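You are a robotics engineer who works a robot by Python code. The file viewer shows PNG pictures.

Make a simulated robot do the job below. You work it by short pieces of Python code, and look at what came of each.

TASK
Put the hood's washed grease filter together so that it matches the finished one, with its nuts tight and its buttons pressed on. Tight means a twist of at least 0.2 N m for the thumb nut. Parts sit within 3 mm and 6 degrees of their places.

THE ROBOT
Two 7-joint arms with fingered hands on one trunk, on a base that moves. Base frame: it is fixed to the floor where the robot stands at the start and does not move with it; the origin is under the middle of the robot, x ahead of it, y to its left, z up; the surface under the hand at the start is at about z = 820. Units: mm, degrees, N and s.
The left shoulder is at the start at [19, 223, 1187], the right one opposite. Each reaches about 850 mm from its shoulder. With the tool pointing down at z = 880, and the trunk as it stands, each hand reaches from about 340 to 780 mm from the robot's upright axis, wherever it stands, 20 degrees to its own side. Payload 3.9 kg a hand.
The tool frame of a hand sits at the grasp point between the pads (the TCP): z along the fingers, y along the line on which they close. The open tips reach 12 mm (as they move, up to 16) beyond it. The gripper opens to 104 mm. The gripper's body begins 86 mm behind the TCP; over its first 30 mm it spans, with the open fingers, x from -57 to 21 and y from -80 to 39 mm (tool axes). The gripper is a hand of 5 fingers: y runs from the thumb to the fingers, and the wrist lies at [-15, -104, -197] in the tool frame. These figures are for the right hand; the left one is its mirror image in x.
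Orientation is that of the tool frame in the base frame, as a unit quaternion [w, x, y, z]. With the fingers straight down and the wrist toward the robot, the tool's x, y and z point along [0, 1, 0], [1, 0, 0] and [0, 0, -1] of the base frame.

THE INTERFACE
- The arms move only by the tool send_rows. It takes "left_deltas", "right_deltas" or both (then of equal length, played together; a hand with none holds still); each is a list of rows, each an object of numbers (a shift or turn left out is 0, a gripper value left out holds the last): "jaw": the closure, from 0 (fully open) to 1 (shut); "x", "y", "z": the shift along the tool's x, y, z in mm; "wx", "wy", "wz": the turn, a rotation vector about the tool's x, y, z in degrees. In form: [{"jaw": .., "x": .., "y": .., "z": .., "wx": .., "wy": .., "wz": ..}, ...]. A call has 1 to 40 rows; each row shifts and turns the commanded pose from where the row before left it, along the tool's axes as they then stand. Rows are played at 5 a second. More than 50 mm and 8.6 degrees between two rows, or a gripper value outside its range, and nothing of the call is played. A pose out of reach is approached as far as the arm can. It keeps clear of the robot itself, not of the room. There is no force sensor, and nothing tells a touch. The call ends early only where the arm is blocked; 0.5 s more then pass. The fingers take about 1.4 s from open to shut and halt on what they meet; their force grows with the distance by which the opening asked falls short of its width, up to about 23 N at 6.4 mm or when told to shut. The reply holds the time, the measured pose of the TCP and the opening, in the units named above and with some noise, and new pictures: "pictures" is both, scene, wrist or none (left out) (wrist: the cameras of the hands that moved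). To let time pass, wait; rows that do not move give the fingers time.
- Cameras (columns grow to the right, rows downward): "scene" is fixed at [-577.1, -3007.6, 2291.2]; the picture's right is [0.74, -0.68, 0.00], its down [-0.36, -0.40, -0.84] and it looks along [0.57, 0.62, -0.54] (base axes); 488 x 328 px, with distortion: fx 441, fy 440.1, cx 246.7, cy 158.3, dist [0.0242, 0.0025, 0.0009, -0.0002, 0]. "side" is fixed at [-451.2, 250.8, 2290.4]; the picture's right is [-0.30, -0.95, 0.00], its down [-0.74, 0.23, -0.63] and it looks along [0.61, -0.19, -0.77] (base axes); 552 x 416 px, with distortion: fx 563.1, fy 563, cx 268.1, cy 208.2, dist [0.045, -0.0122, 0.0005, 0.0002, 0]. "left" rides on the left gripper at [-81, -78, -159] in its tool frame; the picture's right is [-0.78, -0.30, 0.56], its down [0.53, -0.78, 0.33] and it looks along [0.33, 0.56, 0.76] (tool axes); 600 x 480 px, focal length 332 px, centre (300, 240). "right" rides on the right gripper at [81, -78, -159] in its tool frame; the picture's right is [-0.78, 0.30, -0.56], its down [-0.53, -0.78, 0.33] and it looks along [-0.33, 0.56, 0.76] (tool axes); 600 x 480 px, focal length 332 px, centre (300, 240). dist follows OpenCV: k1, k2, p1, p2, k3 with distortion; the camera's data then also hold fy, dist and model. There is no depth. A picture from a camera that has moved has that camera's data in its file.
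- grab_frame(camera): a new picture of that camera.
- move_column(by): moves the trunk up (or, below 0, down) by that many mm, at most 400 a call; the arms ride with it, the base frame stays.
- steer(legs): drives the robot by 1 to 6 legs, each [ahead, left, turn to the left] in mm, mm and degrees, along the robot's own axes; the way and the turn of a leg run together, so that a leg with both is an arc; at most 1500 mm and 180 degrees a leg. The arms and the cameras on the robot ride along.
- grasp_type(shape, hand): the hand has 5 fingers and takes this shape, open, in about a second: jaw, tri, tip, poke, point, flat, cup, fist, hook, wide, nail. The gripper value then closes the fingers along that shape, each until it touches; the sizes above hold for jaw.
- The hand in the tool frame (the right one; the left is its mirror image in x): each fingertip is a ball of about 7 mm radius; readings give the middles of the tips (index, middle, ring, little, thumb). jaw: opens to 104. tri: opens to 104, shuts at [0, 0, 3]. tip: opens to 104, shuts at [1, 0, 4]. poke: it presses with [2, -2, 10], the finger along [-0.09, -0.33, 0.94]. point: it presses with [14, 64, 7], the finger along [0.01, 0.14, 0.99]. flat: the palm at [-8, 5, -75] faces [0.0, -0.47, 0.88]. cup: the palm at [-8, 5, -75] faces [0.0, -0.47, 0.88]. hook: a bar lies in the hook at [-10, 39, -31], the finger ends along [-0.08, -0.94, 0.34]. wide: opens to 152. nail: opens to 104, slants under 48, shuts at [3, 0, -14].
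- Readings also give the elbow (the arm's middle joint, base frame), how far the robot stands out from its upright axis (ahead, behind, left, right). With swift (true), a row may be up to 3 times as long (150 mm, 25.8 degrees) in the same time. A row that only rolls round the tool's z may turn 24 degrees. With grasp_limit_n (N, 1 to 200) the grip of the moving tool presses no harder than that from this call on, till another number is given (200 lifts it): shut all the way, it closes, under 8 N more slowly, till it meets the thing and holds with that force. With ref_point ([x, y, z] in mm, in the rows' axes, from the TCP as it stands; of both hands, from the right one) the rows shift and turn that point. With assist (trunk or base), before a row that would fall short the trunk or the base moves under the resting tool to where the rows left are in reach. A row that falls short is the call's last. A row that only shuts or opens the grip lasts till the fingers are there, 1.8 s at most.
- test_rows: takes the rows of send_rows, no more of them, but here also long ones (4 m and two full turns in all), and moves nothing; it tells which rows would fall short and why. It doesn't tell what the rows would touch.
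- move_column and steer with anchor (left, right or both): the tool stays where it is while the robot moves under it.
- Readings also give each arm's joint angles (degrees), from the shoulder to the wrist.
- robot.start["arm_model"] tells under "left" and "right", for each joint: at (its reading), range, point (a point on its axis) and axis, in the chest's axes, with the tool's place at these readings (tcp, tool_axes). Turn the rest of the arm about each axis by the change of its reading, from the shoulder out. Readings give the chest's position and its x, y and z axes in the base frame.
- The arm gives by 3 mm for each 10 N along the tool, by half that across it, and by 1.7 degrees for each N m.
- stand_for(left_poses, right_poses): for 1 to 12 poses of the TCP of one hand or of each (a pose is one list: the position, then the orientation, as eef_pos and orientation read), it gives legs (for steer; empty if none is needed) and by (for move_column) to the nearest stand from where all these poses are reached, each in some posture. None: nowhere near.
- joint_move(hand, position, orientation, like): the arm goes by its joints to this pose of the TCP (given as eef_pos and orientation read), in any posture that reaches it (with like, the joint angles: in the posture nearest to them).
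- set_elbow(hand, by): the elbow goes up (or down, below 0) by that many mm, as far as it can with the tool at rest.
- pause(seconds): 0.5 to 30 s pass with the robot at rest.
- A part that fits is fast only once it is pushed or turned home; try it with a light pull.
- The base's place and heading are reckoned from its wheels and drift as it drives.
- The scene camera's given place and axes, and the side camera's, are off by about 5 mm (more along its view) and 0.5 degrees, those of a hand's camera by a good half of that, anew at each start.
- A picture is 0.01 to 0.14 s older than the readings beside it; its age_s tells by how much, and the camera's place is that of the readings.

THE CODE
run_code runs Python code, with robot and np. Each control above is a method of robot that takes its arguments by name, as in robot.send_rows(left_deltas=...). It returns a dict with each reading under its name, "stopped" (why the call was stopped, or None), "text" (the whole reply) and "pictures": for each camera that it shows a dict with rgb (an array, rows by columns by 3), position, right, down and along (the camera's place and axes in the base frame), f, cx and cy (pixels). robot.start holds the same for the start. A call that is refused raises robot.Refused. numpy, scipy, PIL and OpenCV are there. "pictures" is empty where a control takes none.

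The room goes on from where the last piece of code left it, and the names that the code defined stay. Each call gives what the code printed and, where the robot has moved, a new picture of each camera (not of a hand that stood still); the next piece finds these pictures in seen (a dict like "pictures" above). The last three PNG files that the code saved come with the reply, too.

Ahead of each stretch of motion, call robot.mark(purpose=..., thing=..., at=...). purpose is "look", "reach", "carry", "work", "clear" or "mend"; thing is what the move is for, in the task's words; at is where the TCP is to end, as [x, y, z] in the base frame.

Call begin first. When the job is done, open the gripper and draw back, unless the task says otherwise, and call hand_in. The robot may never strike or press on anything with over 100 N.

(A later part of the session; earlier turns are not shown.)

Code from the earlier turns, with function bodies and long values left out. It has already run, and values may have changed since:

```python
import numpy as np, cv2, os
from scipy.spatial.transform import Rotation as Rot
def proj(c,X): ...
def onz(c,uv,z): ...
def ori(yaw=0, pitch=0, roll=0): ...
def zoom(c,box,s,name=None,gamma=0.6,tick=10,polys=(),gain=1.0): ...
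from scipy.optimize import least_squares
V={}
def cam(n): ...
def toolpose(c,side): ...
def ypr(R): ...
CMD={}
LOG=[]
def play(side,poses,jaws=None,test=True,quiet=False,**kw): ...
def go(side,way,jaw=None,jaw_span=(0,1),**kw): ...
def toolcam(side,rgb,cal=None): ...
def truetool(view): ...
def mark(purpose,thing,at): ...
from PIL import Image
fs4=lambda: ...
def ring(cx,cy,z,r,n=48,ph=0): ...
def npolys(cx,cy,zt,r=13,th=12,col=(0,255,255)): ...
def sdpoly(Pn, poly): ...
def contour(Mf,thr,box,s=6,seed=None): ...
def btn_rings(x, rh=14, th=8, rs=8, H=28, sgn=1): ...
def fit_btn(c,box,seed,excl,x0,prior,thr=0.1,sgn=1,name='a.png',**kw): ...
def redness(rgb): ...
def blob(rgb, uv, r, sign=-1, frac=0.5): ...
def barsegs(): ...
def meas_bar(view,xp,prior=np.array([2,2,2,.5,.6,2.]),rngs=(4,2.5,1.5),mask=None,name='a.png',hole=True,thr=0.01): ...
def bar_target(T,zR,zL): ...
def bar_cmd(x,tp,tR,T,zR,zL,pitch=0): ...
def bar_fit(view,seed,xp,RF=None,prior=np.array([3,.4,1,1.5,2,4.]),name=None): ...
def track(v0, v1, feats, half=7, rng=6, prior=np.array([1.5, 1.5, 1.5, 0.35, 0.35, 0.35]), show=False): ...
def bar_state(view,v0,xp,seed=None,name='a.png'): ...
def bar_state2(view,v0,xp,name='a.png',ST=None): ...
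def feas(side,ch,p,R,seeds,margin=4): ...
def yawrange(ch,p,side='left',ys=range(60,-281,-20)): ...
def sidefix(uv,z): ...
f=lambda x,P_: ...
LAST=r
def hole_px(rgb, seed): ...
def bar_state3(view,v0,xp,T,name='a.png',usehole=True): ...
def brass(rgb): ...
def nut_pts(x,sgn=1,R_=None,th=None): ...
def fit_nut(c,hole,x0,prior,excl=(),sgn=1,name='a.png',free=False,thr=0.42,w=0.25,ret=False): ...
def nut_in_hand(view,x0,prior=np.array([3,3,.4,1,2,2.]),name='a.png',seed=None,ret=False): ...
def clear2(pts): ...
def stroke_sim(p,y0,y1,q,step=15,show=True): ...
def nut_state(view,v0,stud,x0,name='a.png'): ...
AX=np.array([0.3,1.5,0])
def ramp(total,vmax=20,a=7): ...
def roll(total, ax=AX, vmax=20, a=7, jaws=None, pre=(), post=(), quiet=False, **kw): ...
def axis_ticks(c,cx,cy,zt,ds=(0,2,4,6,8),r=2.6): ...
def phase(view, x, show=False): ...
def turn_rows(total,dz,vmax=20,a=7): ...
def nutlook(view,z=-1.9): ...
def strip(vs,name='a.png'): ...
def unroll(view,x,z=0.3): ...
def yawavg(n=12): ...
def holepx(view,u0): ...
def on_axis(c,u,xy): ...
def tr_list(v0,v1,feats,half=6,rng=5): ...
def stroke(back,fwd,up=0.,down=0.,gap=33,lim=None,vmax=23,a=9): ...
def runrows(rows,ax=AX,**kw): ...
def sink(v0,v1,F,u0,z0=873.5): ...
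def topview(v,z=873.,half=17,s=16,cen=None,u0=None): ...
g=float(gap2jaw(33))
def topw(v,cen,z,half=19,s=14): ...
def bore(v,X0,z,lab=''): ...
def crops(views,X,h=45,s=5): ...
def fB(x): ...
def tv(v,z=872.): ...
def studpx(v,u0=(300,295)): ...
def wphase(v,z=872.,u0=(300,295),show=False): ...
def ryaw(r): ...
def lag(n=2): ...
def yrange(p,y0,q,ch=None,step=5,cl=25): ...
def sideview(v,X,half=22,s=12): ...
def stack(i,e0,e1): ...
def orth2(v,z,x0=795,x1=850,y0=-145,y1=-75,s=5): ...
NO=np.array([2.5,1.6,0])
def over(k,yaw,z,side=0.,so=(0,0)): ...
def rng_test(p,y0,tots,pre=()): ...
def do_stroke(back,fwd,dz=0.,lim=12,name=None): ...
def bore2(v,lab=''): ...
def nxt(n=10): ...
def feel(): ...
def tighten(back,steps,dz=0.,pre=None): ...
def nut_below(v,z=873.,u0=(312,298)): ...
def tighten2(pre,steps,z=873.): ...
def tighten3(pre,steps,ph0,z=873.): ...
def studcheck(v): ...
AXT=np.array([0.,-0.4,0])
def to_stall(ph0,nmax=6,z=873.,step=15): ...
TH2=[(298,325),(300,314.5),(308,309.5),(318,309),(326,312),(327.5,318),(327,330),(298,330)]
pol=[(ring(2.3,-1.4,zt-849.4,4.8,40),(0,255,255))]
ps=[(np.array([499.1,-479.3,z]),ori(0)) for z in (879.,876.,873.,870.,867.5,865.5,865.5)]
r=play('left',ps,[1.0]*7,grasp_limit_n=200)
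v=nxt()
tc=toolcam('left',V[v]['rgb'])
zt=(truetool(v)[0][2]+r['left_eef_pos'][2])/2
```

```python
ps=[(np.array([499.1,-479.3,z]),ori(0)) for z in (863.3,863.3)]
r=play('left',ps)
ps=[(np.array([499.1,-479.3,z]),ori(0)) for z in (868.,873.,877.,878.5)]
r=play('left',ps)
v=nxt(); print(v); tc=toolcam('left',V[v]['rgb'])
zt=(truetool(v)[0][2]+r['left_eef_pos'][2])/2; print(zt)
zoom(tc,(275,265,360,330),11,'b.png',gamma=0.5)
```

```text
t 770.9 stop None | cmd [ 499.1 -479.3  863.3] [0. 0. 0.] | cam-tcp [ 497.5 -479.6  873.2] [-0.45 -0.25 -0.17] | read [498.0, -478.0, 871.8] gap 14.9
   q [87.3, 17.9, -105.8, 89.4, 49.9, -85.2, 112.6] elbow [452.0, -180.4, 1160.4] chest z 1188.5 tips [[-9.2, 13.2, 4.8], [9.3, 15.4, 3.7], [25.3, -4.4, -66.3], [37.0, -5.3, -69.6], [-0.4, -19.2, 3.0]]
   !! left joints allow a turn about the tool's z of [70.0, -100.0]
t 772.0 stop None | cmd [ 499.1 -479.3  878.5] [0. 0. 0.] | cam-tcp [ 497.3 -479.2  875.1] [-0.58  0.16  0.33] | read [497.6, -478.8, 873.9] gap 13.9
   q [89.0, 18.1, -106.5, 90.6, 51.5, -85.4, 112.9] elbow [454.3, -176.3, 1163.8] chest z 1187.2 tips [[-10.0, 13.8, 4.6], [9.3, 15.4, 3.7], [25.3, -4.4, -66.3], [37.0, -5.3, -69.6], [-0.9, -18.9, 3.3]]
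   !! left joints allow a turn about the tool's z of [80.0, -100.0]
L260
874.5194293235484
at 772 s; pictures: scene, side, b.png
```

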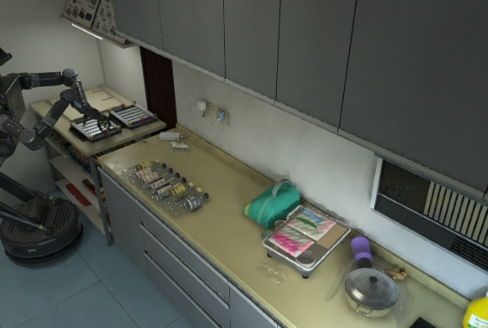

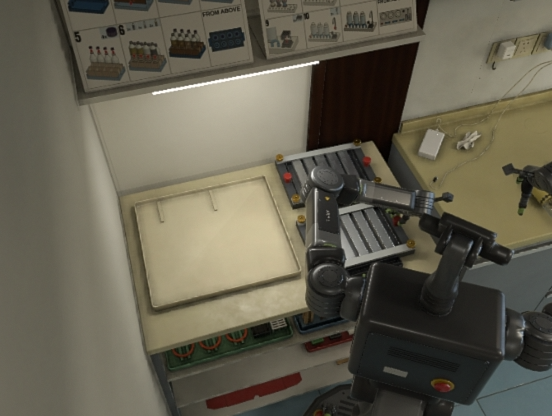

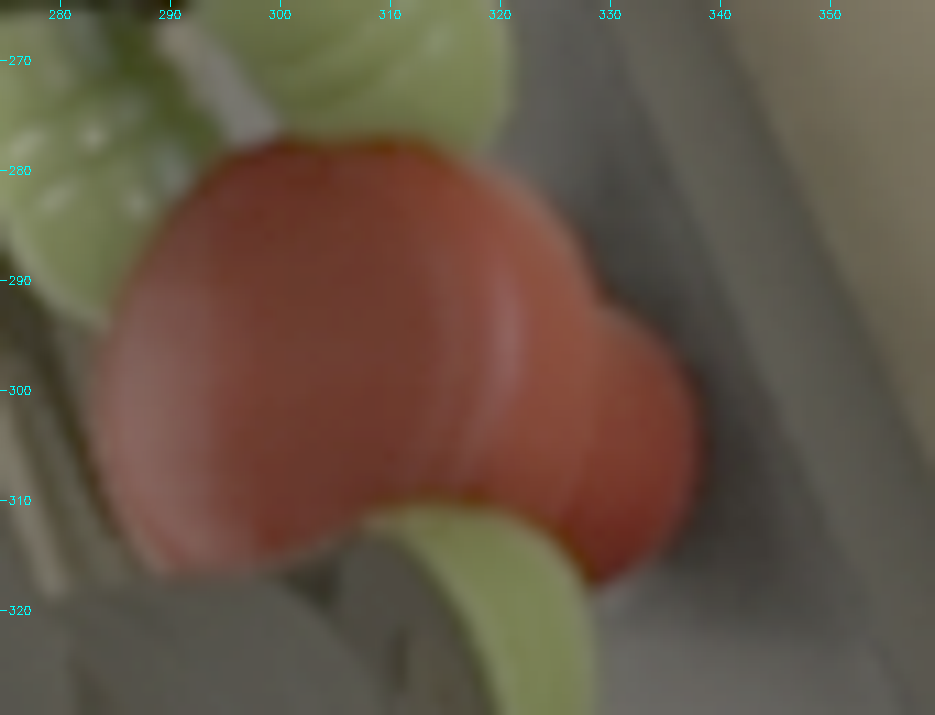

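```python
print(NO,AX,AXT)
mark('clear','red button',[499,-479,897])
r=play('left',[(np.array([499.1,-479.3,875.]),ori(0))]*2,[None,g],quiet=True)
p,R=over('FR',30,885.,so=(1.2,1.5)); print(p)
mark('reach','thumb nut',[p[0],p[1],871])
r=go('left',[(np.array([499,-479.3,893.]),ori(0)),(np.array([520,-479,905.]),ori(8)),(np.array([p[0]-12,p[1],903.]),ori(28)),(p,R)],wmax=8.4,blend=10)
v=nxt(); print(v); x=nut_below(v)
```

```text
[2.5 1.6 0. ] [0.3 1.5 0. ] [ 0.  -0.4  0. ]
[ 594.86435935 -479.56506351  885.        ]
t 775.5 stop None | cmd [ 594.9 -479.6  885. ] [30.  0.  0.] | cam-tcp [ 592.8 -480.1  884.6] [29.62  0.09  0.11] | read [593.8, -480.0, 884.9] gap 34.6
   q [87.2, 8.7, -102.3, 57.2, 59.2, -91.7, 115.2] elbow [432.0, -227.2, 1153.9] chest z 1185.0 tips [[-9.5, 23.0, 4.5], [8.1, 24.6, 4.5], [25.2, -7.1, -55.0], [36.5, -7.7, -60.4], [-0.3, -24.8, 2.9]]
   !! left joints allow a turn about the tool's z of [150.0, -30.0]
L261
hole px [312.33 298.84] nut [ 2.840e+00  1.390e+00  1.214e+01  2.009e+01  0.000e+00 -1.000e-02
  1.310e+01  1.000e+01] bottom [ 2.84  1.39 27.14] rms 0.51 n 93
nut in tool [ 2.84  1.39 12.14] world [ 592.5 -477.   872.5]
at 775 s; pictures: scene, left, side, a.png
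```

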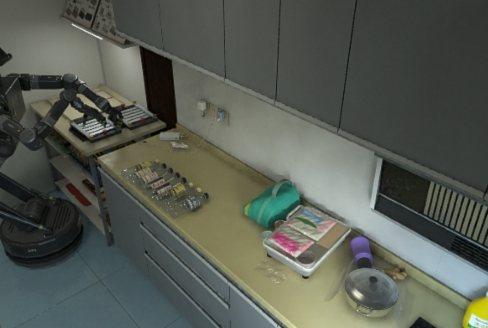

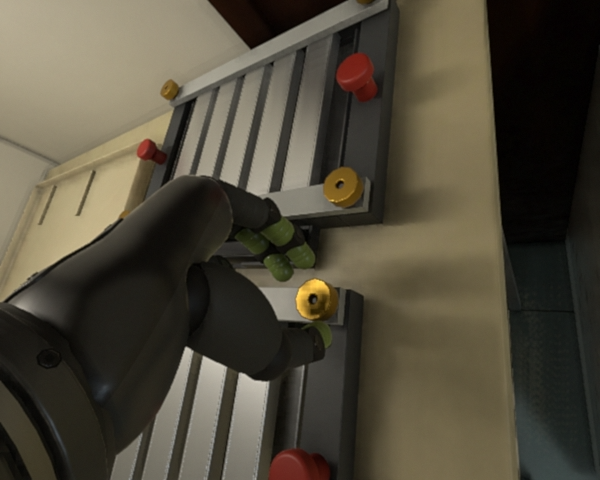

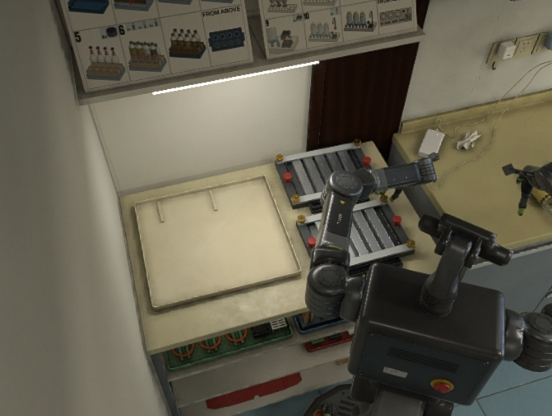

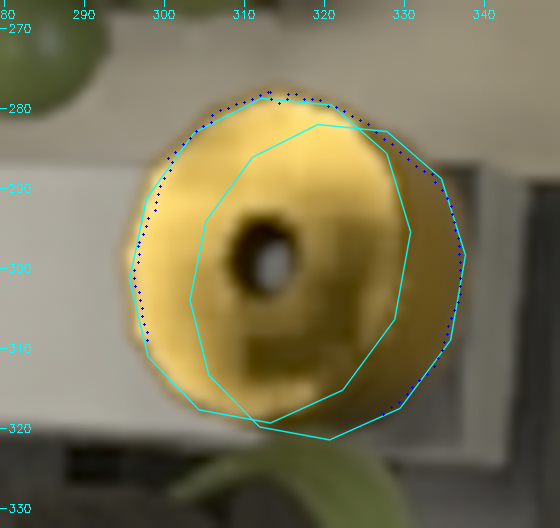

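```python
p0,R=CMD['left']; p1=p0+R@np.array([0.8,1.9,0])
ps=[(np.r_[p1[:2],z],R) for z in (881.,875.,871.5,870.6,870.6)]
r=play('left',ps,[None]*4+[1.0],grasp_limit_n=200)
feel(); v=nxt(); print(v,studpx(v),wphase(v,873.,u0=(301,296)))
Image.fromarray(np.hstack([cv2.resize(wphase(v,873.,u0=(301,296),show=True),(560,560)),zoom(cam(v),(265,260,335,330),8)])).save('a.png')
```

```text
t 777.9 stop None | cmd [ 596.1 -477.9  870.6] [30.  0.  0.] | cam-tcp [ 595.5 -478.1  870.8] [ 2.965e+01  1.000e-02 -3.000e-02] | read [595.5, -477.1, 868.6] gap 20.4
   q [85.8, 8.6, -102.6, 56.4, 58.2, -90.4, 115.4] elbow [429.8, -225.9, 1146.3] chest z 1185.0 tips [[-9.1, 15.6, 4.1], [9.0, 14.9, 3.3], [24.6, -6.5, -58.1], [36.0, -8.0, -63.6], [0.2, -18.2, 3.2]]
   !! left joints allow a turn about the tool's z of [150.0, -30.0]
   yaw 30 off(tool) [ 0.6 -0.4  0.9] thumb [0.2, -18.2, 3.2] lag -0.30
L262 [300. 295.] (np.float32(4.1), np.float32(0.09))
at 778 s; pictures: scene, left, side, a.png
```

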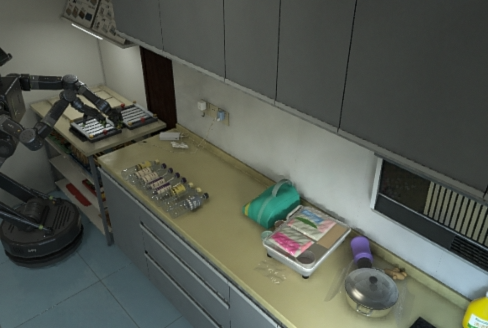

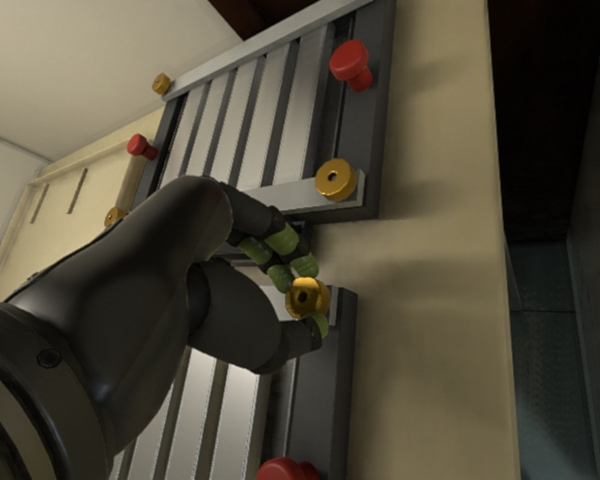

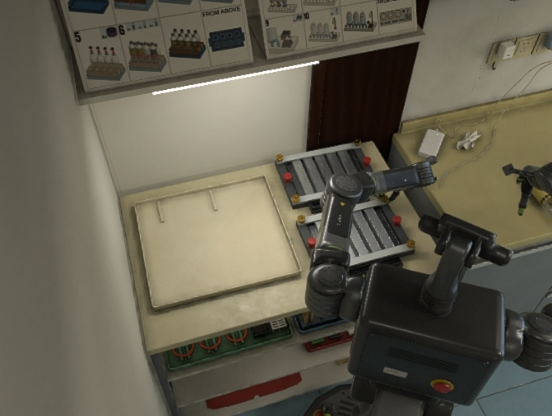

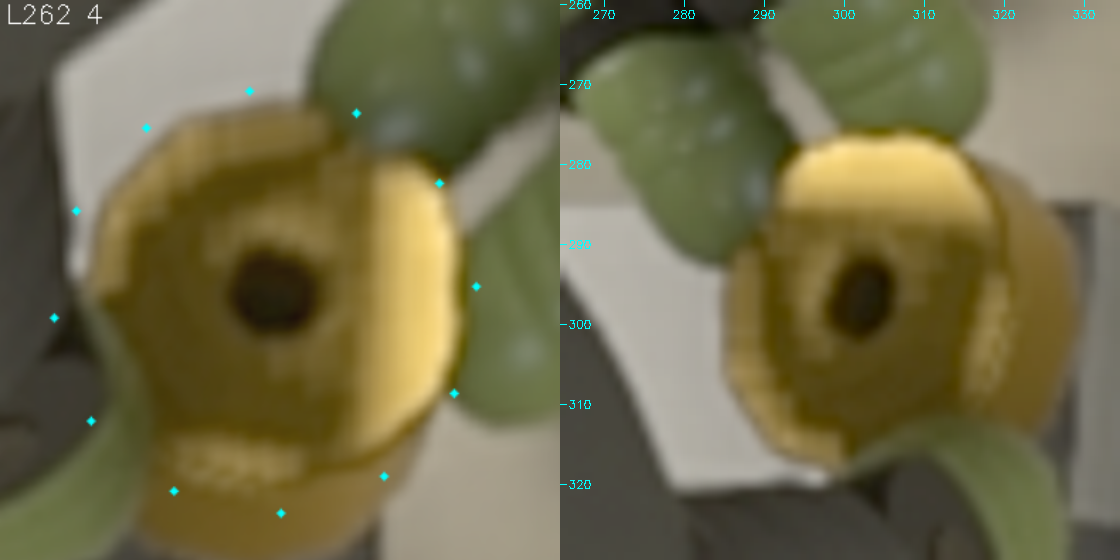

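```python
mark('work','thumb nut',CMD['left'][0])
vs=['L262']
for i in range(2):
    runrows([dict(wz=7.5),dict(wz=7.5)],ax=AXT,grasp_limit_n=200); dt,tx,lg=feel(); vs.append(nxt()); print(vs[-1],wphase(vs[-1],873.,u0=(302,296)),holepx(vs[-1],(302,296)).round(1))
    if tx<-6 or abs(dt[2])>3 or np.hypot(*dt[:2])>3.8: break
def tv2(v,z=873.): return topview(v,z=z,cen=onz(cam(v),holepx(v,(302,296)),z))
Image.fromarray(np.hstack([tv2(v) for v in vs])).save('a.png')
```

```text
t 778.8 stop None | cmd [ 596.1 -478.   870.6] [15.  0.  0.] | cam-tcp [ 595.5 -477.1  871.2] [14.72 -0.36 -0.07] | read [593.8, -477.8, 871.3] gap 18.6
   q [87.3, 14.1, -105.2, 66.3, 55.4, -82.8, 108.3] elbow [446.0, -196.6, 1156.5] chest z 1186.6 tips [[-9.1, 15.6, 4.1], [10.2, 13.2, 3.1], [24.8, -7.4, -63.4], [35.9, -7.0, -68.4], [-3.2, -19.8, 2.8]]
   !! left joints allow a turn about the tool's z of [140.0, -40.0]
   yaw 15 off(tool) [ 1.  -1.3 -0.6] thumb [-3.2, -19.8, 2.8] lag -0.37
L263 (np.float32(0.6), np.float32(0.04)) [303.7 296.5]
t 780.0 stop None | cmd [ 596.2 -478.1  870.6] [0. 0. 0.] | cam-tcp [ 595.1 -475.2  870.8] [ 0.21 -0.17  0.31] | read [595.2, -475.6, 869.5] gap 17.7
   q [87.9, 19.1, -105.6, 73.0, 52.6, -75.2, 98.7] elbow [457.5, -172.0, 1157.0] chest z 1186.5 tips [[-8.2, 15.6, 4.2], [11.1, 12.4, 3.2], [25.0, -3.9, -65.9], [37.5, -6.2, -70.4], [-6.2, -18.6, 2.0]]
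   !! left joints allow a turn about the tool's z of [120.0, -60.0]
   yaw 0 off(tool) [ 2.7 -1.   0.5] thumb [-6.2, -18.6, 2.0] lag 0.19
L264 (np.float32(3.9), np.float32(0.08)) [305.5 294.7]
at 780 s; pictures: scene, left, side, a.png
```

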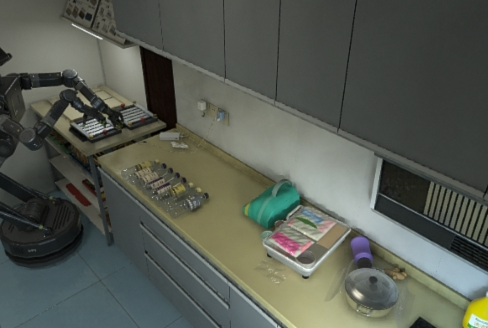

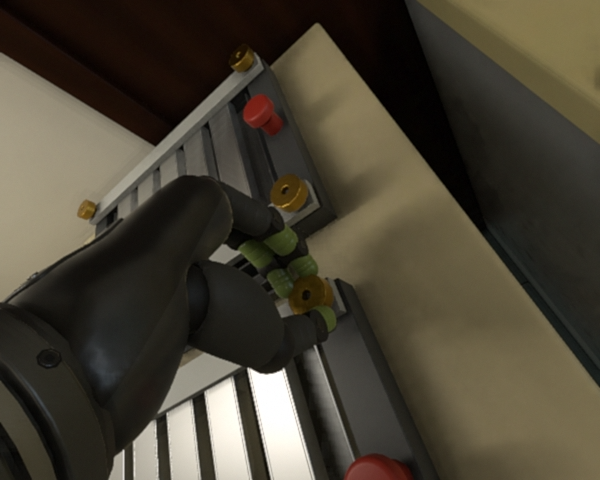

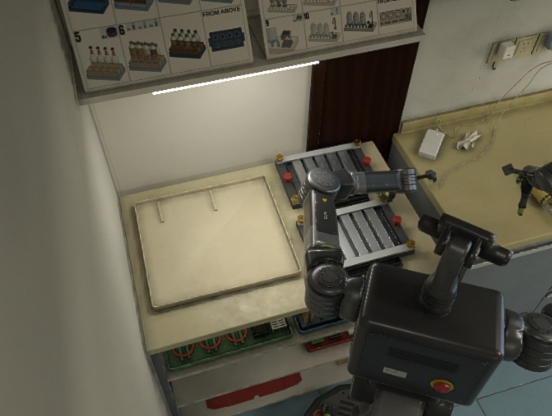

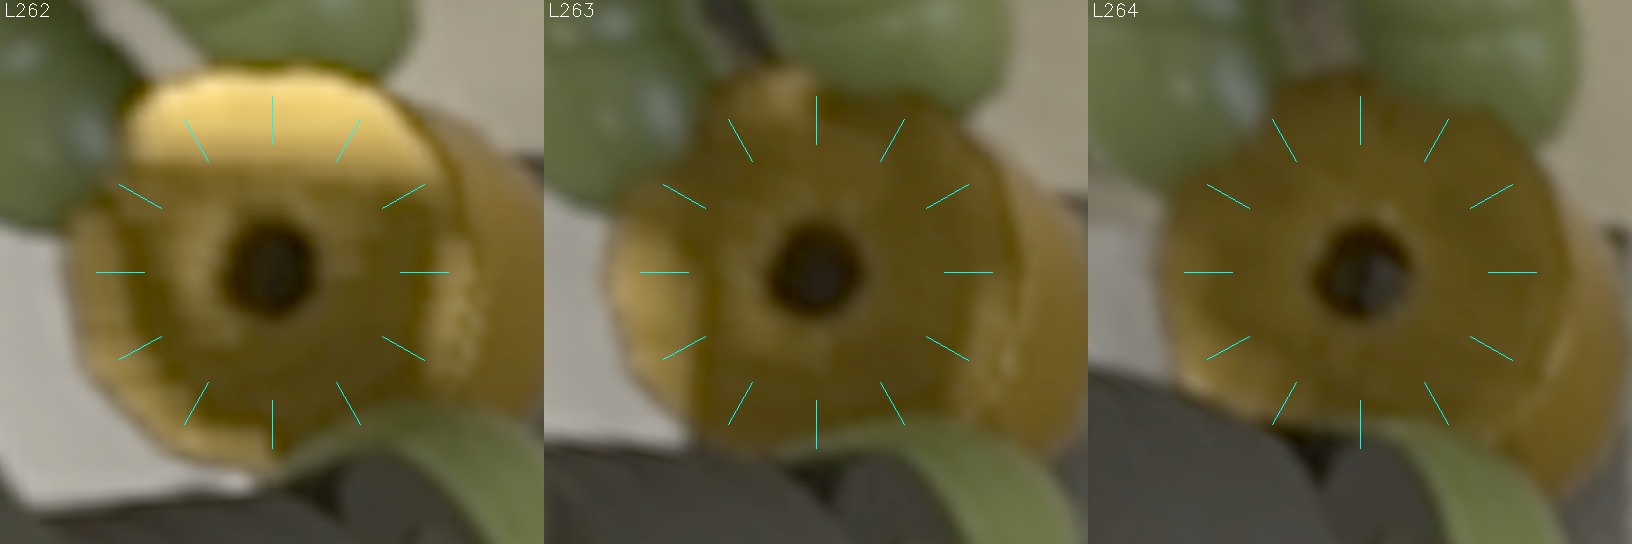

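```python
def camyaw(n=20):
    ys=[]
    for i in range(n):
        c=robot.grab_frame(camera='left')['pictures']['left']; p,R=toolpose(c,'left'); ys.append(np.r_[ypr(R),p])
    ys=np.array(ys); return ys.mean(0).round(2), ys.std(0).round(2)
a=camyaw(); print(a, ryaw(LAST), LAST['left_joint angles'])
mark('clear','thumb nut',[596,-478,897])
r=play('left',[CMD['left']],[g]); b=camyaw(); print(b, ryaw(LAST)); feel()
v=nxt(); print(v,wphase(v,873.,u0=(302,296)))
Image.fromarray(np.hstack([tv2('L262'),tv2(v)])).save('a.png')
```

```text
(array([ 2.1000e-01, -1.7000e-01,  3.1000e-01,  5.9506e+02, -4.7516e+02,
        8.7076e+02]), array([0., 0., 0., 0., 0., 0.])) 0.16156549025307052 [87.9, 19.1, -105.6, 73.0, 52.6, -75.2, 98.7]
t 781.5 stop None | cmd [ 596.2 -478.1  870.6] [0. 0. 0.] | cam-tcp [ 593.1 -477.3  871.8] [-0.25 -0.01  0.09] | read [594.8, -477.9, 870.6] gap 32.0
   q [87.8, 19.2, -105.5, 73.2, 52.5, -74.7, 98.5] elbow [457.5, -172.0, 1157.0] chest z 1186.6 tips [[-8.5, 23.3, 4.3], [9.6, 24.0, 3.8], [25.5, -6.4, -55.6], [36.4, -8.6, -63.0], [0.2, -24.3, 2.8]]
   !! left joints allow a turn about the tool's z of [120.0, -60.0]
(array([-2.5000e-01, -1.0000e-02,  9.0000e-02,  5.9307e+02, -4.7729e+02,
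        8.7183e+02]), array([0., 0., 0., 0., 0., 0.])) -0.1620816292230543
   yaw 0 off(tool) [ 0.5 -2.2 -0.6] thumb [0.2, -24.3, 2.8] lag -0.21
L265 (np.float32(26.5), np.float32(0.17))
at 782 s; pictures: scene, left, side, a.png
```

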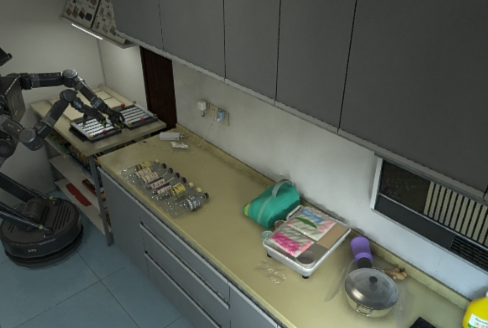

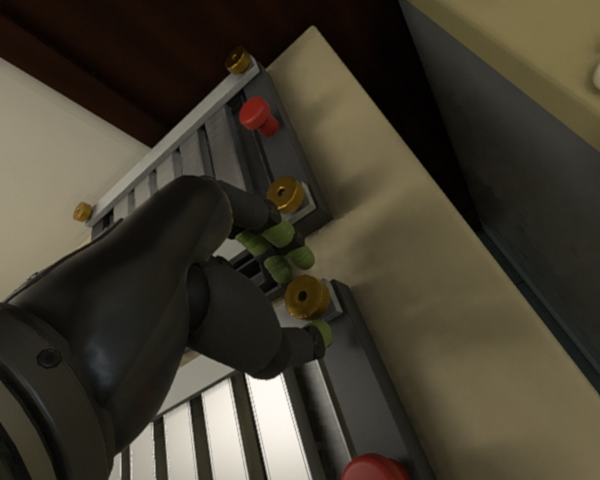

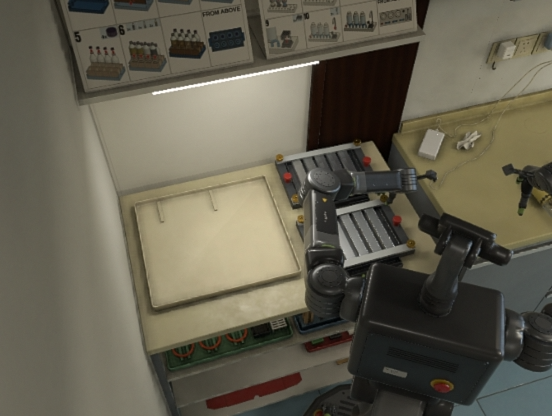

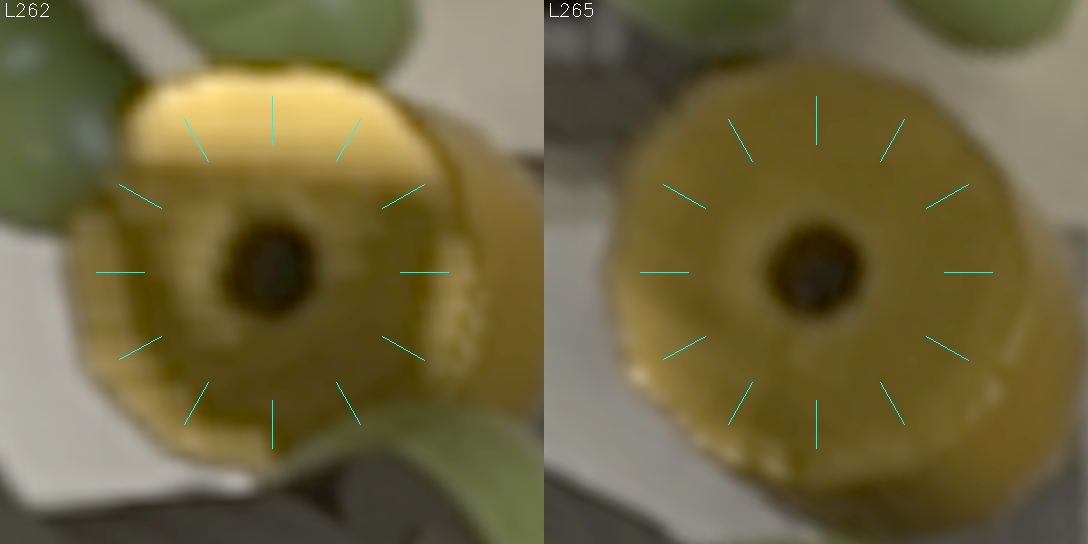

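```python
for l in LOG:
    r=l[1]
    if r['t']>715 and l[0]=='left' and r['t']<755 or r['t']>777:
        y=ypr(l[4][1])[0]; dv=(l[2]+np.array(r['left_eef_pos']))/2-l[4][0]
        print(r['t'],l[4][0].round(0),round(y),'lag rd %.2f cam %.2f'%((ryaw(r)-y+180)%360-180,(ypr(l[3])[0]-y+180)%360-180),'off',(l[4][1].T@dv).round(1),'gap',r['left_finger_gap'],[r['left_fingertips'][i] for i in (0,1,4)],[k for k in V if V[k].get('rd') is r])
```

```text
716.8 [ 398. -188.  871.] 75 lag rd -0.40 cam -0.46 off [ 0.4 -0.   0.6] gap 21.6 [[-7.6, 16.7, 3.4], [10.3, 16.4, 2.7], [0.4, -17.3, 2.4]] ['L238']
725.0 [ 398. -188.  870.] 75 lag rd -0.74 cam -0.77 off [ 0.4 -0.5  1.5] gap 21.1 [[-7.9, 18.8, 3.7], [8.3, 17.7, 3.9], [-0.3, -16.2, 2.2]] ['L239']
731.9 [ 397. -187.  871.] 135 lag rd -0.84 cam -0.78 off [-0.3 -1.8  1.6] gap 17.8 [[-8.3, 17.6, 3.4], [10.1, 14.2, 4.1], [0.8, -16.6, 3.1]] ['L240']
733.3 [ 398. -187.  871.] 90 lag rd -0.46 cam -0.50 off [ 0.1 -1.   1.5] gap 17.4 [[-8.2, 15.7, 3.1], [10.1, 14.2, 4.1], [0.8, -16.6, 3.1]] ['L241']
734.2 [ 398. -187.  871.] 75 lag rd -0.51 cam -0.37 off [ 0.1 -0.9  1.6] gap 17.4 [[-8.2, 15.7, 3.1], [10.1, 14.2, 4.1], [0.8, -16.6, 3.1]] ['L242']
739.4 [ 397. -187.  871.] -180 lag rd -0.16 cam -0.06 off [-0.8 -1.8  0.6] gap 17.5 [[-8.4, 16.7, 3.9], [10.2, 15.6, 2.9], [-3.1, -17.3, 3.0]] ['L243']
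740.3 [ 397. -187.  871.] 165 lag rd -0.11 cam 0.06 off [-0.4 -1.7  0.3] gap 17.4 [[-7.8, 15.9, 4.2], [8.5, 16.4, 3.5], [-1.5, -17.0, 3.3]] ['L244']
741.2 [ 397. -187.  871.] 150 lag rd 0.10 cam 0.02 off [-1.4 -0.6  0.3] gap 18.3 [[-7.8, 15.9, 4.2], [8.5, 16.4, 3.5], [0.3, -16.8, 1.4]] ['L245']
742.0 [ 397. -187.  871.] 135 lag rd 0.28 cam 0.29 off [-1.4 -0.6  0.7] gap 18.7 [[-7.8, 15.9, 4.2], [9.1, 14.6, 2.5], [0.3, -16.8, 1.4]] ['L246']
742.8 [ 398. -187.  871.] 120 lag rd -0.09 cam -0.08 off [-0.7 -1.5  1.4] gap 18.8 [[-7.8, 15.9, 4.2], [9.1, 14.6, 2.5], [0.5, -17.7, 2.3]] ['L247']
743.5 [ 398. -187.  871.] 105 lag rd 0.29 cam 0.37 off [-0.7 -0.5  1. ] gap 18.6 [[-9.2, 14.6, 3.8], [9.1, 14.6, 2.5], [-0.5, -17.8, 2.4]] ['L248']
744.2 [ 398. -187.  871.] 90 lag rd -0.00 cam 0.16 off [ 0.2 -1.   0.7] gap 18.1 [[-10.0, 15.3, 4.2], [9.1, 14.6, 2.5], [-0.9, -18.3, 1.4]] ['L249']
745.1 [ 398. -187.  871.] 75 lag rd 0.18 cam 0.17 off [-2.   0.1  0.6] gap 18.0 [[-10.0, 13.2, 2.8], [8.8, 15.6, 2.6], [-2.6, -16.4, 2.8]] ['L250']
749.4 [ 397. -187.  871.] -180 lag rd -0.16 cam -0.13 off [-2.2 -3.2  1.8] gap 21.5 [[-8.6, 16.4, 2.9], [9.6, 18.0, 2.9], [-0.5, -16.9, 3.1]] []
750.3 [ 397. -187.  871.] 165 lag rd 0.05 cam 0.10 off [-1.5 -2.1  1.3] gap 20.1 [[-8.6, 16.4, 2.9], [8.6, 15.9, 2.2], [-4.3, -15.7, 2.4]] ['L251']
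751.4 [ 397. -187.  871.] 150 lag rd 0.41 cam 0.39 off [-0.3 -2.1  1. ] gap 19.3 [[-8.4, 17.4, 2.6], [10.5, 14.4, 3.0], [-5.3, -15.7, 1.9]] ['L252']
752.9 [ 397. -187.  871.] 150 lag rd -0.41 cam -0.20 off [-1.7 -0.5  0.2] gap 33.1 [[-8.8, 22.9, 4.3], [9.4, 23.0, 4.3], [0.4, -24.8, 2.5]] []
777.9 [ 596. -478.  871.] 30 lag rd -0.26 cam -0.35 off [ 0.6 -0.4  0.9] gap 20.4 [[-9.1, 15.6, 4.1], [9.0, 14.9, 3.3], [0.2, -18.2, 3.2]] ['L262']
778.8 [ 596. -478.  871.] 15 lag rd -0.46 cam -0.28 off [ 1.  -1.3 -0.6] gap 18.6 [[-9.1, 15.6, 4.1], [10.2, 13.2, 3.1], [-3.2, -19.8, 2.8]] ['L263']
780.0 [ 596. -478.  871.] 0 lag rd 0.16 cam 0.21 off [ 2.7 -1.   0.5] gap 17.7 [[-8.2, 15.6, 4.2], [11.1, 12.4, 3.2], [-6.2, -18.6, 2.0]] ['L264']
781.5 [ 596. -478.  871.] 0 lag rd -0.16 cam -0.25 off [ 0.5 -2.2 -0.6] gap 32.0 [[-8.5, 23.3, 4.3], [9.6, 24.0, 3.8], [0.2, -24.3, 2.8]] ['L265']
at 782 s; pictures: none, as the robot has not moved
```

```python
def relpose(v0,v1,zf,show=None):
    c0=cam(v0); a=(255*(c0['rgb'].astype(np.float32).mean(-1)/255)**0.6).astype(np.uint8); b=(255*(V[v1]['rgb'].astype(np.float32).mean(-1)/255)**0.6).astype(np.uint8)
    m=np.full(a.shape,255,np.uint8); cv2.fillPoly(m,[np.array([(0,290),(170,160),(225,160),(310,215),(345,290),(345,365),(280,390),(195,370),(125,480),(0,480)],np.int32)],0)
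    u0=cv2.goodFeaturesToTrack(a,150,0.01,7,mask=m,blockSize=5)
    u1,s_,e=cv2.calcOpticalFlowPyrLK(a,b,u0,None,winSize=(13,13),maxLevel=2,criteria=(3,50,0.001)); ub,s2,_=cv2.calcOpticalFlowPyrLK(b,a,u1,None,winSize=(13,13),maxLevel=2,criteria=(3,50,0.001))
    ok=(s_[:,0]>0)&(s2[:,0]>0)&(np.linalg.norm((ub-u0)[:,0],axis=1)<0.15); u0=u0[ok,0].astype(float); u1=u1[ok,0].astype(float)
    P_=np.array([onz(c0,u,zf) for u in u0]); ok=(P_[:,0]<900)&(P_[:,0]>360)&(P_[:,1]>-540)&(P_[:,1]<150); P_=P_[ok];u1=u1[ok];u0=u0[ok]
    tp,tR=toolpose(c0,'left')
    def cm(x):
        Rm=Rot.from_rotvec(np.radians(x[3:])).as_matrix(); c=dict(c0); c['position']=tp+Rm@(np.array(c0['position'])-tp)+x[:3]
        for k in ('right','down','along'): c[k]=Rm@np.array(c0[k])
        return c
    s=least_squares(lambda x:(proj(cm(x),P_)-u1).ravel()/0.15,np.zeros(6),loss='soft_l1'); e=proj(cm(s.x),P_)-u1
    cov=np.linalg.inv(s.jac.T@s.jac); print(v0,v1,len(P_),'shift',s.x[:3].round(2),'rot',s.x[3:].round(3),'sd',np.sqrt(np.diag(cov)).round(3),'rms',e.std().round(2))
    if show:
        im=cv2.cvtColor(a,cv2.COLOR_GRAY2RGB)
        for p,q in zip(u0,u1): cv2.line(im,tuple(p.astype(int)),tuple((p+(q-p)*3).astype(int)),(255,0,0),1)
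        Image.fromarray(im).save(show)
    return s.x
for zf in (850,865): relpose('L264','L265',zf,'a.png')
for a_,b_ in (('L262','L263'),('L263','L264')): pass
```

```text
L264 L265 80 shift [-0.58 -2.38  0.1 ] rot [-0.368  0.21  -0.465] sd [0.039 0.05  0.096 0.029 0.022 0.014] rms 1.49
L264 L265 88 shift [-0.53 -2.3  -0.02] rot [-0.353  0.194 -0.482] sd [0.033 0.041 0.066 0.022 0.016 0.011] rms 1.42
at 782 s; pictures: a.png
```

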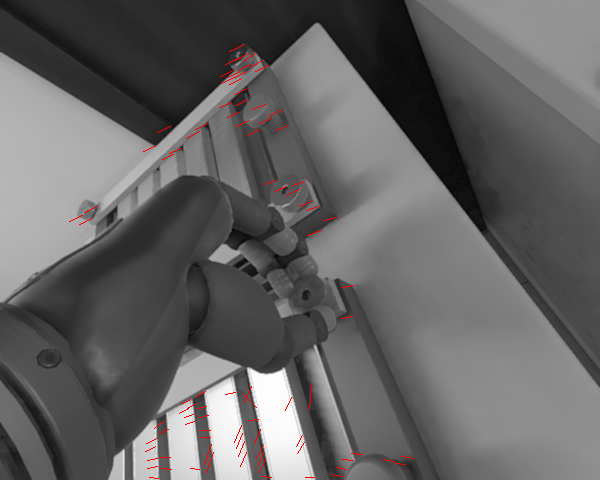

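```python
for l in LOG:
    r=l[1]; p=l[4][0]
    if l[0]=='left' and abs(p[0]-595)<8 and abs(p[1]+477)<8 and p[2]<880 and 300<r['t']<760:
        y=ypr(l[4][1])[0]; dv=(l[2]+np.array(r['left_eef_pos']))/2-l[4][0]
        print(r['t'],p.round(1),round(y),'lag rd %.2f cam %.2f'%((ryaw(r)-y+180)%360-180,(ypr(l[3])[0]-y+180)%360-180),'off',(l[4][1].T@dv).round(1),'gap',r['left_finger_gap'],[r['left_fingertips'][i][0] for i in (0,1,4)],[k for k in V if V[k].get('rd') is r])
```

```text
555.2 [ 598.  -482.9  876.5] 45 lag rd -0.28 cam -0.15 off [-1.1 -1.  -0.2] gap 18.6 [-9.8, 9.0, 0.7] ['L193']
556.0 [ 598.  -482.9  871.5] 45 lag rd -0.28 cam -0.30 off [ 0.3  0.3 -1.9] gap 18.6 [-9.8, 9.3, -0.3] ['L194']
559.2 [ 590.2 -474.4  871.5] -130 lag rd -0.35 cam -0.21 off [ 0.1 -0.8 -0.9] gap 19.1 [-9.8, 9.3, -0.3] ['L195']
566.7 [ 594.9 -477.2  872.6] -125 lag rd -0.38 cam -0.41 off [ 0.3 -1.3 -0.1] gap 19.2 [-8.6, 9.3, -0.3] ['L196']
573.7 [ 594.9 -477.2  872.3] -125 lag rd -0.27 cam -0.37 off [-1.2 -0.5 -0.4] gap 20.4 [-9.2, 9.1, -0.6] ['L197']
580.9 [ 594.9 -477.2  871.9] -125 lag rd -0.38 cam -0.29 off [-0.7 -0.5  0.6] gap 20.2 [-8.5, 9.1, -0.6] ['L198']
588.9 [ 594.9 -477.2  871.6] -125 lag rd -0.17 cam -0.13 off [-1.   0.1  0.2] gap 21.2 [-8.1, 8.9, 0.5] ['L199']
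596.3 [ 594.9 -477.2  871.2] -125 lag rd -0.28 cam -0.19 off [-0.6 -0.4  0.5] gap 20.1 [-7.4, 10.0, 1.3] ['L200']
603.7 [ 594.9 -477.2  870.8] -125 lag rd -0.17 cam -0.12 off [-0.2 -0.4  0.4] gap 18.4 [-8.9, 9.1, 0.4] ['L201']
611.0 [ 594.9 -477.2  870.4] -125 lag rd -0.02 cam 0.03 off [-1.  -0.2 -0.8] gap 20.5 [-8.9, 9.1, -0.1] ['L202']
617.1 [ 592.8 -478.8  870. ] -5 lag rd -0.59 cam -0.68 off [ 0.2 -1.1 -1.3] gap 20.0 [-8.2, 9.3, -0.7] ['L203']
618.4 [ 593.  -477.8  870. ] -45 lag rd 0.03 cam 0.10 off [ 1.1 -1.6 -0.6] gap 18.9 [-8.2, 9.8, 0.6] ['L204']
619.8 [ 593.9 -477.1  870. ] -85 lag rd -0.19 cam -0.10 off [ 0.3 -1.4 -0.4] gap 18.9 [-8.2, 9.8, 0.6] ['L205']
621.0 [ 594.9 -477.2  870. ] -125 lag rd -0.17 cam -0.05 off [ 0.3 -1.6  0.5] gap 18.9 [-8.2, 10.3, -1.4] ['L206']
627.0 [ 593.  -477.8  870. ] -45 lag rd 0.18 cam 0.09 off [-1.5 -1.3 -0.5] gap 19.7 [-8.4, 9.0, -4.3] ['L207']
628.2 [ 593.4 -477.3  870. ] -67 lag rd 0.07 cam 0.03 off [-1.2 -0.6 -0.5] gap 18.9 [-10.4, 9.0, -2.1] ['L208']
629.4 [ 594.2 -477.1  870. ] -97 lag rd 0.35 cam 0.34 off [-2.5 -1.3 -0.6] gap 19.2 [-8.3, 9.0, -1.9] ['L209']
630.7 [ 594.9 -477.2  870. ] -125 lag rd -0.28 cam -0.22 off [ 1.4  6.  -1.4] gap 11.0 [-7.5, 7.8, 9.4] ['L210']
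637.0 [ 595.  -475.6  869.8] -110 lag rd 0.19 cam 0.22 off [ 0.4 -0.4 -0.2] gap 18.4 [-9.0, 10.1, -5.6] ['L212']
638.1 [ 592.6 -474.6  869.8] -114 lag rd -0.01 cam -0.09 off [-4.9 -0.1  0.4] gap 18.6 [-8.8, 9.4, -0.8] ['L213']
639.8 [ 595.  -475.7  870.8] -114 lag rd -0.13 cam -0.24 off [-1.  -0.2 -0.3] gap 34.8 [-7.1, 9.0, 0.0] []
at 782 s; pictures: none, as the robot has not moved
```

```python
p0,R0=CMD['left']
p,R=over('NR',58,885.,so=(0.8,0.8)); print(p)
mark('reach','thumb nut',[p[0],p[1],871])
r=go('left',[(np.r_[p0[:2],890.],R0),(np.array([575,-478,908.]),ori(5)),(np.array([p[0]+15,p[1],906.]),ori(55)),(p,R)],wmax=8.4,blend=12)
v=nxt(); print(v); x=nut_below(v,z=873.5)
```

```text
[ 401.47224942 -480.18167511  885.        ]
t 784.1 stop None | cmd [ 401.5 -480.2  885. ] [58.  0.  0.] | cam-tcp [ 400.3 -479.6  884.7] [57.75  0.06 -0.33] | read [400.5, -478.9, 884.0] gap 32.0
   q [89.6, -1.1, -106.8, 74.2, 83.5, -109.2, 166.2] elbow [401.6, -273.4, 1167.7] chest z 1186.8 tips [[-8.5, 23.3, 4.3], [9.6, 24.0, 3.8], [24.4, -6.5, -54.9], [36.2, -8.2, -62.4], [0.2, -24.3, 2.8]]
   !! left joints allow a turn about the tool's z of [150.0, -10.0]
L266
hole px [310.56 303.  ] nut [ 4.620e+00 -1.420e+00  1.141e+01  2.598e+01  0.000e+00  1.000e-02
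  1.310e+01  1.000e+01] bottom [ 4.62 -1.42 26.41] rms 0.52 n 94
nut in tool [ 4.62 -1.42 11.41] world [ 395.7 -478.4  873.2]
at 784 s; pictures: scene, left, side, a.png
```

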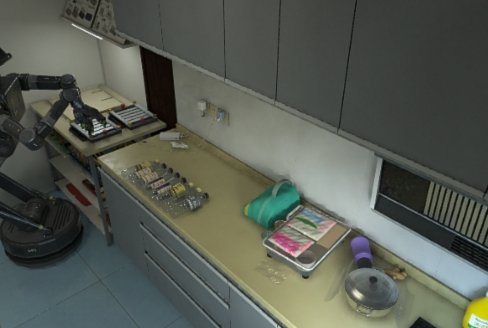

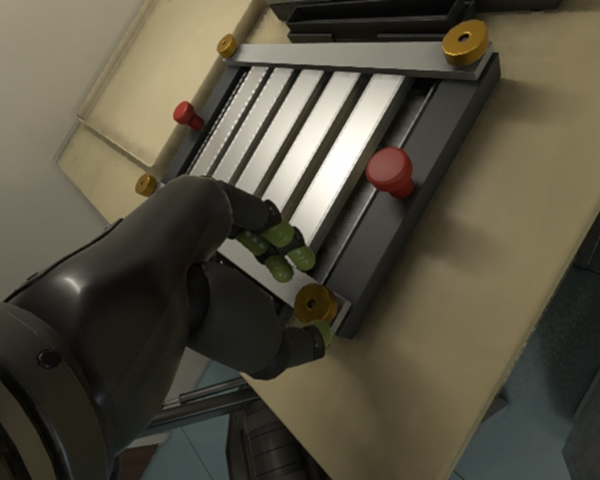

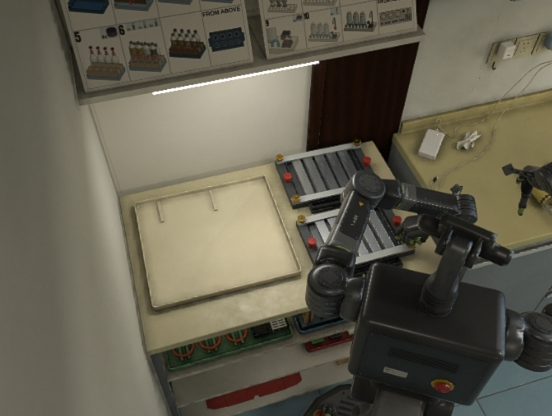

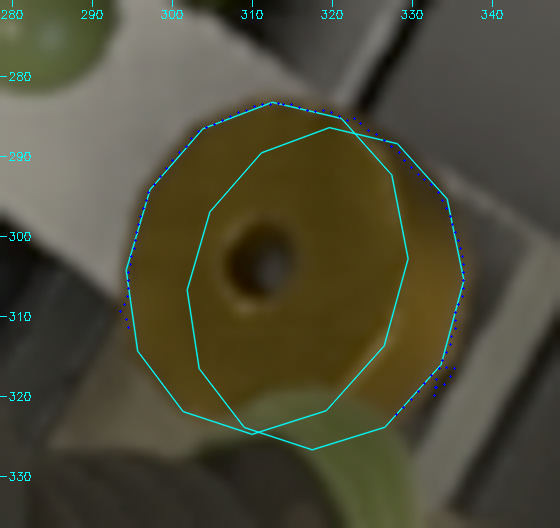

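```python
for tot in (150,200,250,300):
    rows=[dict(x=2.6,y=-0.9,z=4),dict(z=6),dict(z=4),dict(jaw=1.)]+[dict(wz=float(w)) for w in ramp(tot,23,8.4)]
    print(tot,robot.test_rows(left_deltas=rows,ref_point=[0,-0.4,0])['text'][:400])
for l in LOG:
    r=l[1]; p=l[4][0]
    if l[0]=='left' and abs(p[0]-400)<8 and abs(p[1]+479)<8 and p[2]<890 and 300<r['t']<760:
        y=ypr(l[4][1])[0]; dv=(l[2]+np.array(r['left_eef_pos']))/2-l[4][0]
        print(r['t'],p.round(1),round(y),'lag rd %.2f cam %.2f'%((ryaw(r)-y+180)%360-180,(ypr(l[3])[0]-y+180)%360-180),'off',(dv).round(1),'gap',r['left_finger_gap'],r['left_joint angles'],[k for k in V if V[k].get('rd') is r])
```

```text
150 every row is in reach
left fingertips at the last pose, as now bent (base frame): [[388.0, -501.0, 866.0], [405.0, -503.0, 866.0], [422.0, -472.0, 925.0], [433.0, -472.0, 932.0], [398.0, -454.0, 867.0]]
200 every row is in reach
left fingertips at the last pose, as now bent (base frame): [[374.0, -486.0, 866.0], [384.0, -500.0, 866.0], [418.0, -494.0, 925.0], [425.0, -502.0, 932.0], [416.0, -464.0, 867.0]]
250 every row is in reach
left fingertips at the last pose, as now bent (base frame): [[376.0, -465.0, 866.0], [372.0, -482.0, 866.0], [398.0, -504.0, 925.0], [397.0, -515.0, 932.0], [420.0, -483.0, 867.0]]
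300 every row is in reach
left fingertips at the last pose, as now bent (base frame): [[394.0, -454.0, 866.0], [378.0, -461.0, 866.0], [378.0, -495.0, 925.0], [369.0, -501.0, 932.0], [408.0, -499.0, 867.0]]
478.8 [ 399.1 -480.5  877.5] 60 lag rd -0.49 cam -0.47 off [-0.5  1.  -0.7] gap 21.1 [88.2, -1.7, -106.4, 72.5, 83.3, -109.7, 167.0] ['L178']
479.5 [ 399.1 -480.5  871.5] 60 lag rd -0.49 cam -0.46 off [-0.5  1.2  2. ] gap 21.2 [87.8, -1.8, -106.5, 72.1, 82.9, -109.4, 166.9] ['L179']
484.5 [ 400.4 -480.3  871.5] 110 lag rd -0.66 cam -0.54 off [-0.3  1.1  0.2] gap 22.4 [83.4, -3.9, -100.1, 49.9, 101.0, -112.9, -161.7] ['L180']
494.1 [ 400.4 -480.3  872.7] 110 lag rd -0.66 cam -0.69 off [-0.3  1.6 -0.5] gap 16.7 [84.1, -4.0, -101.4, 50.2, 102.3, -112.1, -161.7] ['L181']
503.8 [ 400.4 -480.3  871.9] 110 lag rd -0.30 cam -0.46 off [-0.8  0.6 -1.5] gap 18.7 [84.1, -4.1, -101.7, 50.0, 102.4, -111.9, -161.5] ['L182']
514.1 [ 400.4 -480.3  871.1] 110 lag rd -0.55 cam -0.52 off [-0.8  0.7 -0.1] gap 17.5 [83.7, -4.4, -101.4, 49.2, 102.1, -112.2, -162.1] ['L183']
515.7 [ 400.4 -480.3  871.1] 110 lag rd -0.19 cam -0.16 off [ 0.6  0.7 -0. ] gap 31.4 [83.8, -4.1, -101.4, 49.6, 102.1, -112.0, -161.6] []
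at 784 s; pictures: scene, side
```

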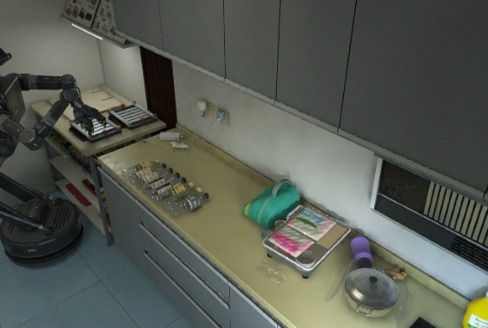

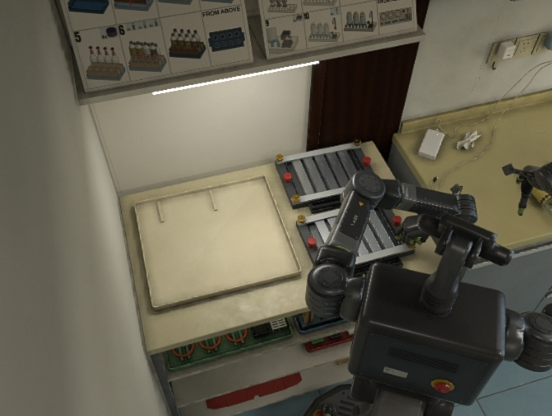

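```python
p0,R=CMD['left']; p1=p0+R@np.array([2.5,-0.9,0])
ps=[(np.r_[p1[:2],z],R) for z in (882.,876.,872.,871.,871.)]
r=play('left',ps,[None]*4+[1.0],grasp_limit_n=200)
dt,tx,lg=feel(); v=nxt(); h=holepx(v,(302,296)); print(v,h,wphase(v,873.5,u0=(302,296)))
if np.linalg.norm(h-[302.5,295.5])<3 and abs(dt[2])<2.5 and abs(tx)<2.5:
    mark('work','thumb nut',CMD['left'][0])
    rows=[dict(wz=float(w)) for w in ramp(178,23,8.4)]; rows[len(rows)//2]['z']=0.3
    runrows(rows,ax=AXT,grasp_limit_n=200); feel(); v2=nxt(); print(v2,holepx(v2,(302,296)),wphase(v2,873.,u0=(302,296)))
    Image.fromarray(np.hstack([tv2(v),tv2(v2)])).save('a.png')
```

```text
t 786.3 stop None | cmd [ 398.9 -479.6  871. ] [58.  0.  0.] | cam-tcp [ 398.7 -478.5  871.2] [57.76 -0.14 -0.23] | read [397.9, -478.0, 871.1] gap 18.1
   q [88.3, -1.5, -107.3, 73.7, 82.5, -108.5, 166.5] elbow [397.9, -277.5, 1158.2] chest z 1186.8 tips [[-9.0, 15.8, 4.3], [8.6, 14.3, 4.0], [25.2, -7.4, -57.9], [35.1, -7.8, -64.1], [0.3, -17.9, 3.4]]
   !! left joints allow a turn about the tool's z of [150.0, -10.0]
   yaw 58 off(tool) [ 1.2  0.9 -0.1] thumb [0.3, -17.9, 3.4] lag -0.32
L267 [300.94638062 295.42956543] (np.float32(9.1), np.float32(0.15))
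t 788.9 stop None | cmd [ 398.5 -480.3  870.7] [-120.    0.    0.] | cam-tcp [ 398.7 -477.3  870.9] [-9.704e+01  1.000e-02  1.200e-01] | read [398.4, -478.4, 871.1] gap 14.4
   q [115.1, 14.4, -147.3, 101.9, 78.7, -1.6, 33.6] elbow [432.2, -177.7, 1303.7] chest z 1189.5 tips [[-10.4, 14.9, 6.3], [9.8, 14.1, 2.4], [24.7, -3.7, -64.9], [37.0, -5.3, -70.7], [-1.8, -17.4, 3.1]]
   !! left hand out of reach, approached as far as the arm can row 9 (row 9: joint 3 at its end (1 is at the shoulder); short by 0.0 mm and 15.0 degrees)
   !! left joints allow a turn about the tool's z of [0.0, 0.0]
   yaw -120 off(tool) [-1.1 -2.2 -0.3] thumb [-1.8, -17.4, 3.1] lag 22.98
L268 [300.95803833 294.80145264] (np.float32(8.5), np.float32(0.18))
at 789 s; pictures: scene, left, side, a.png
```

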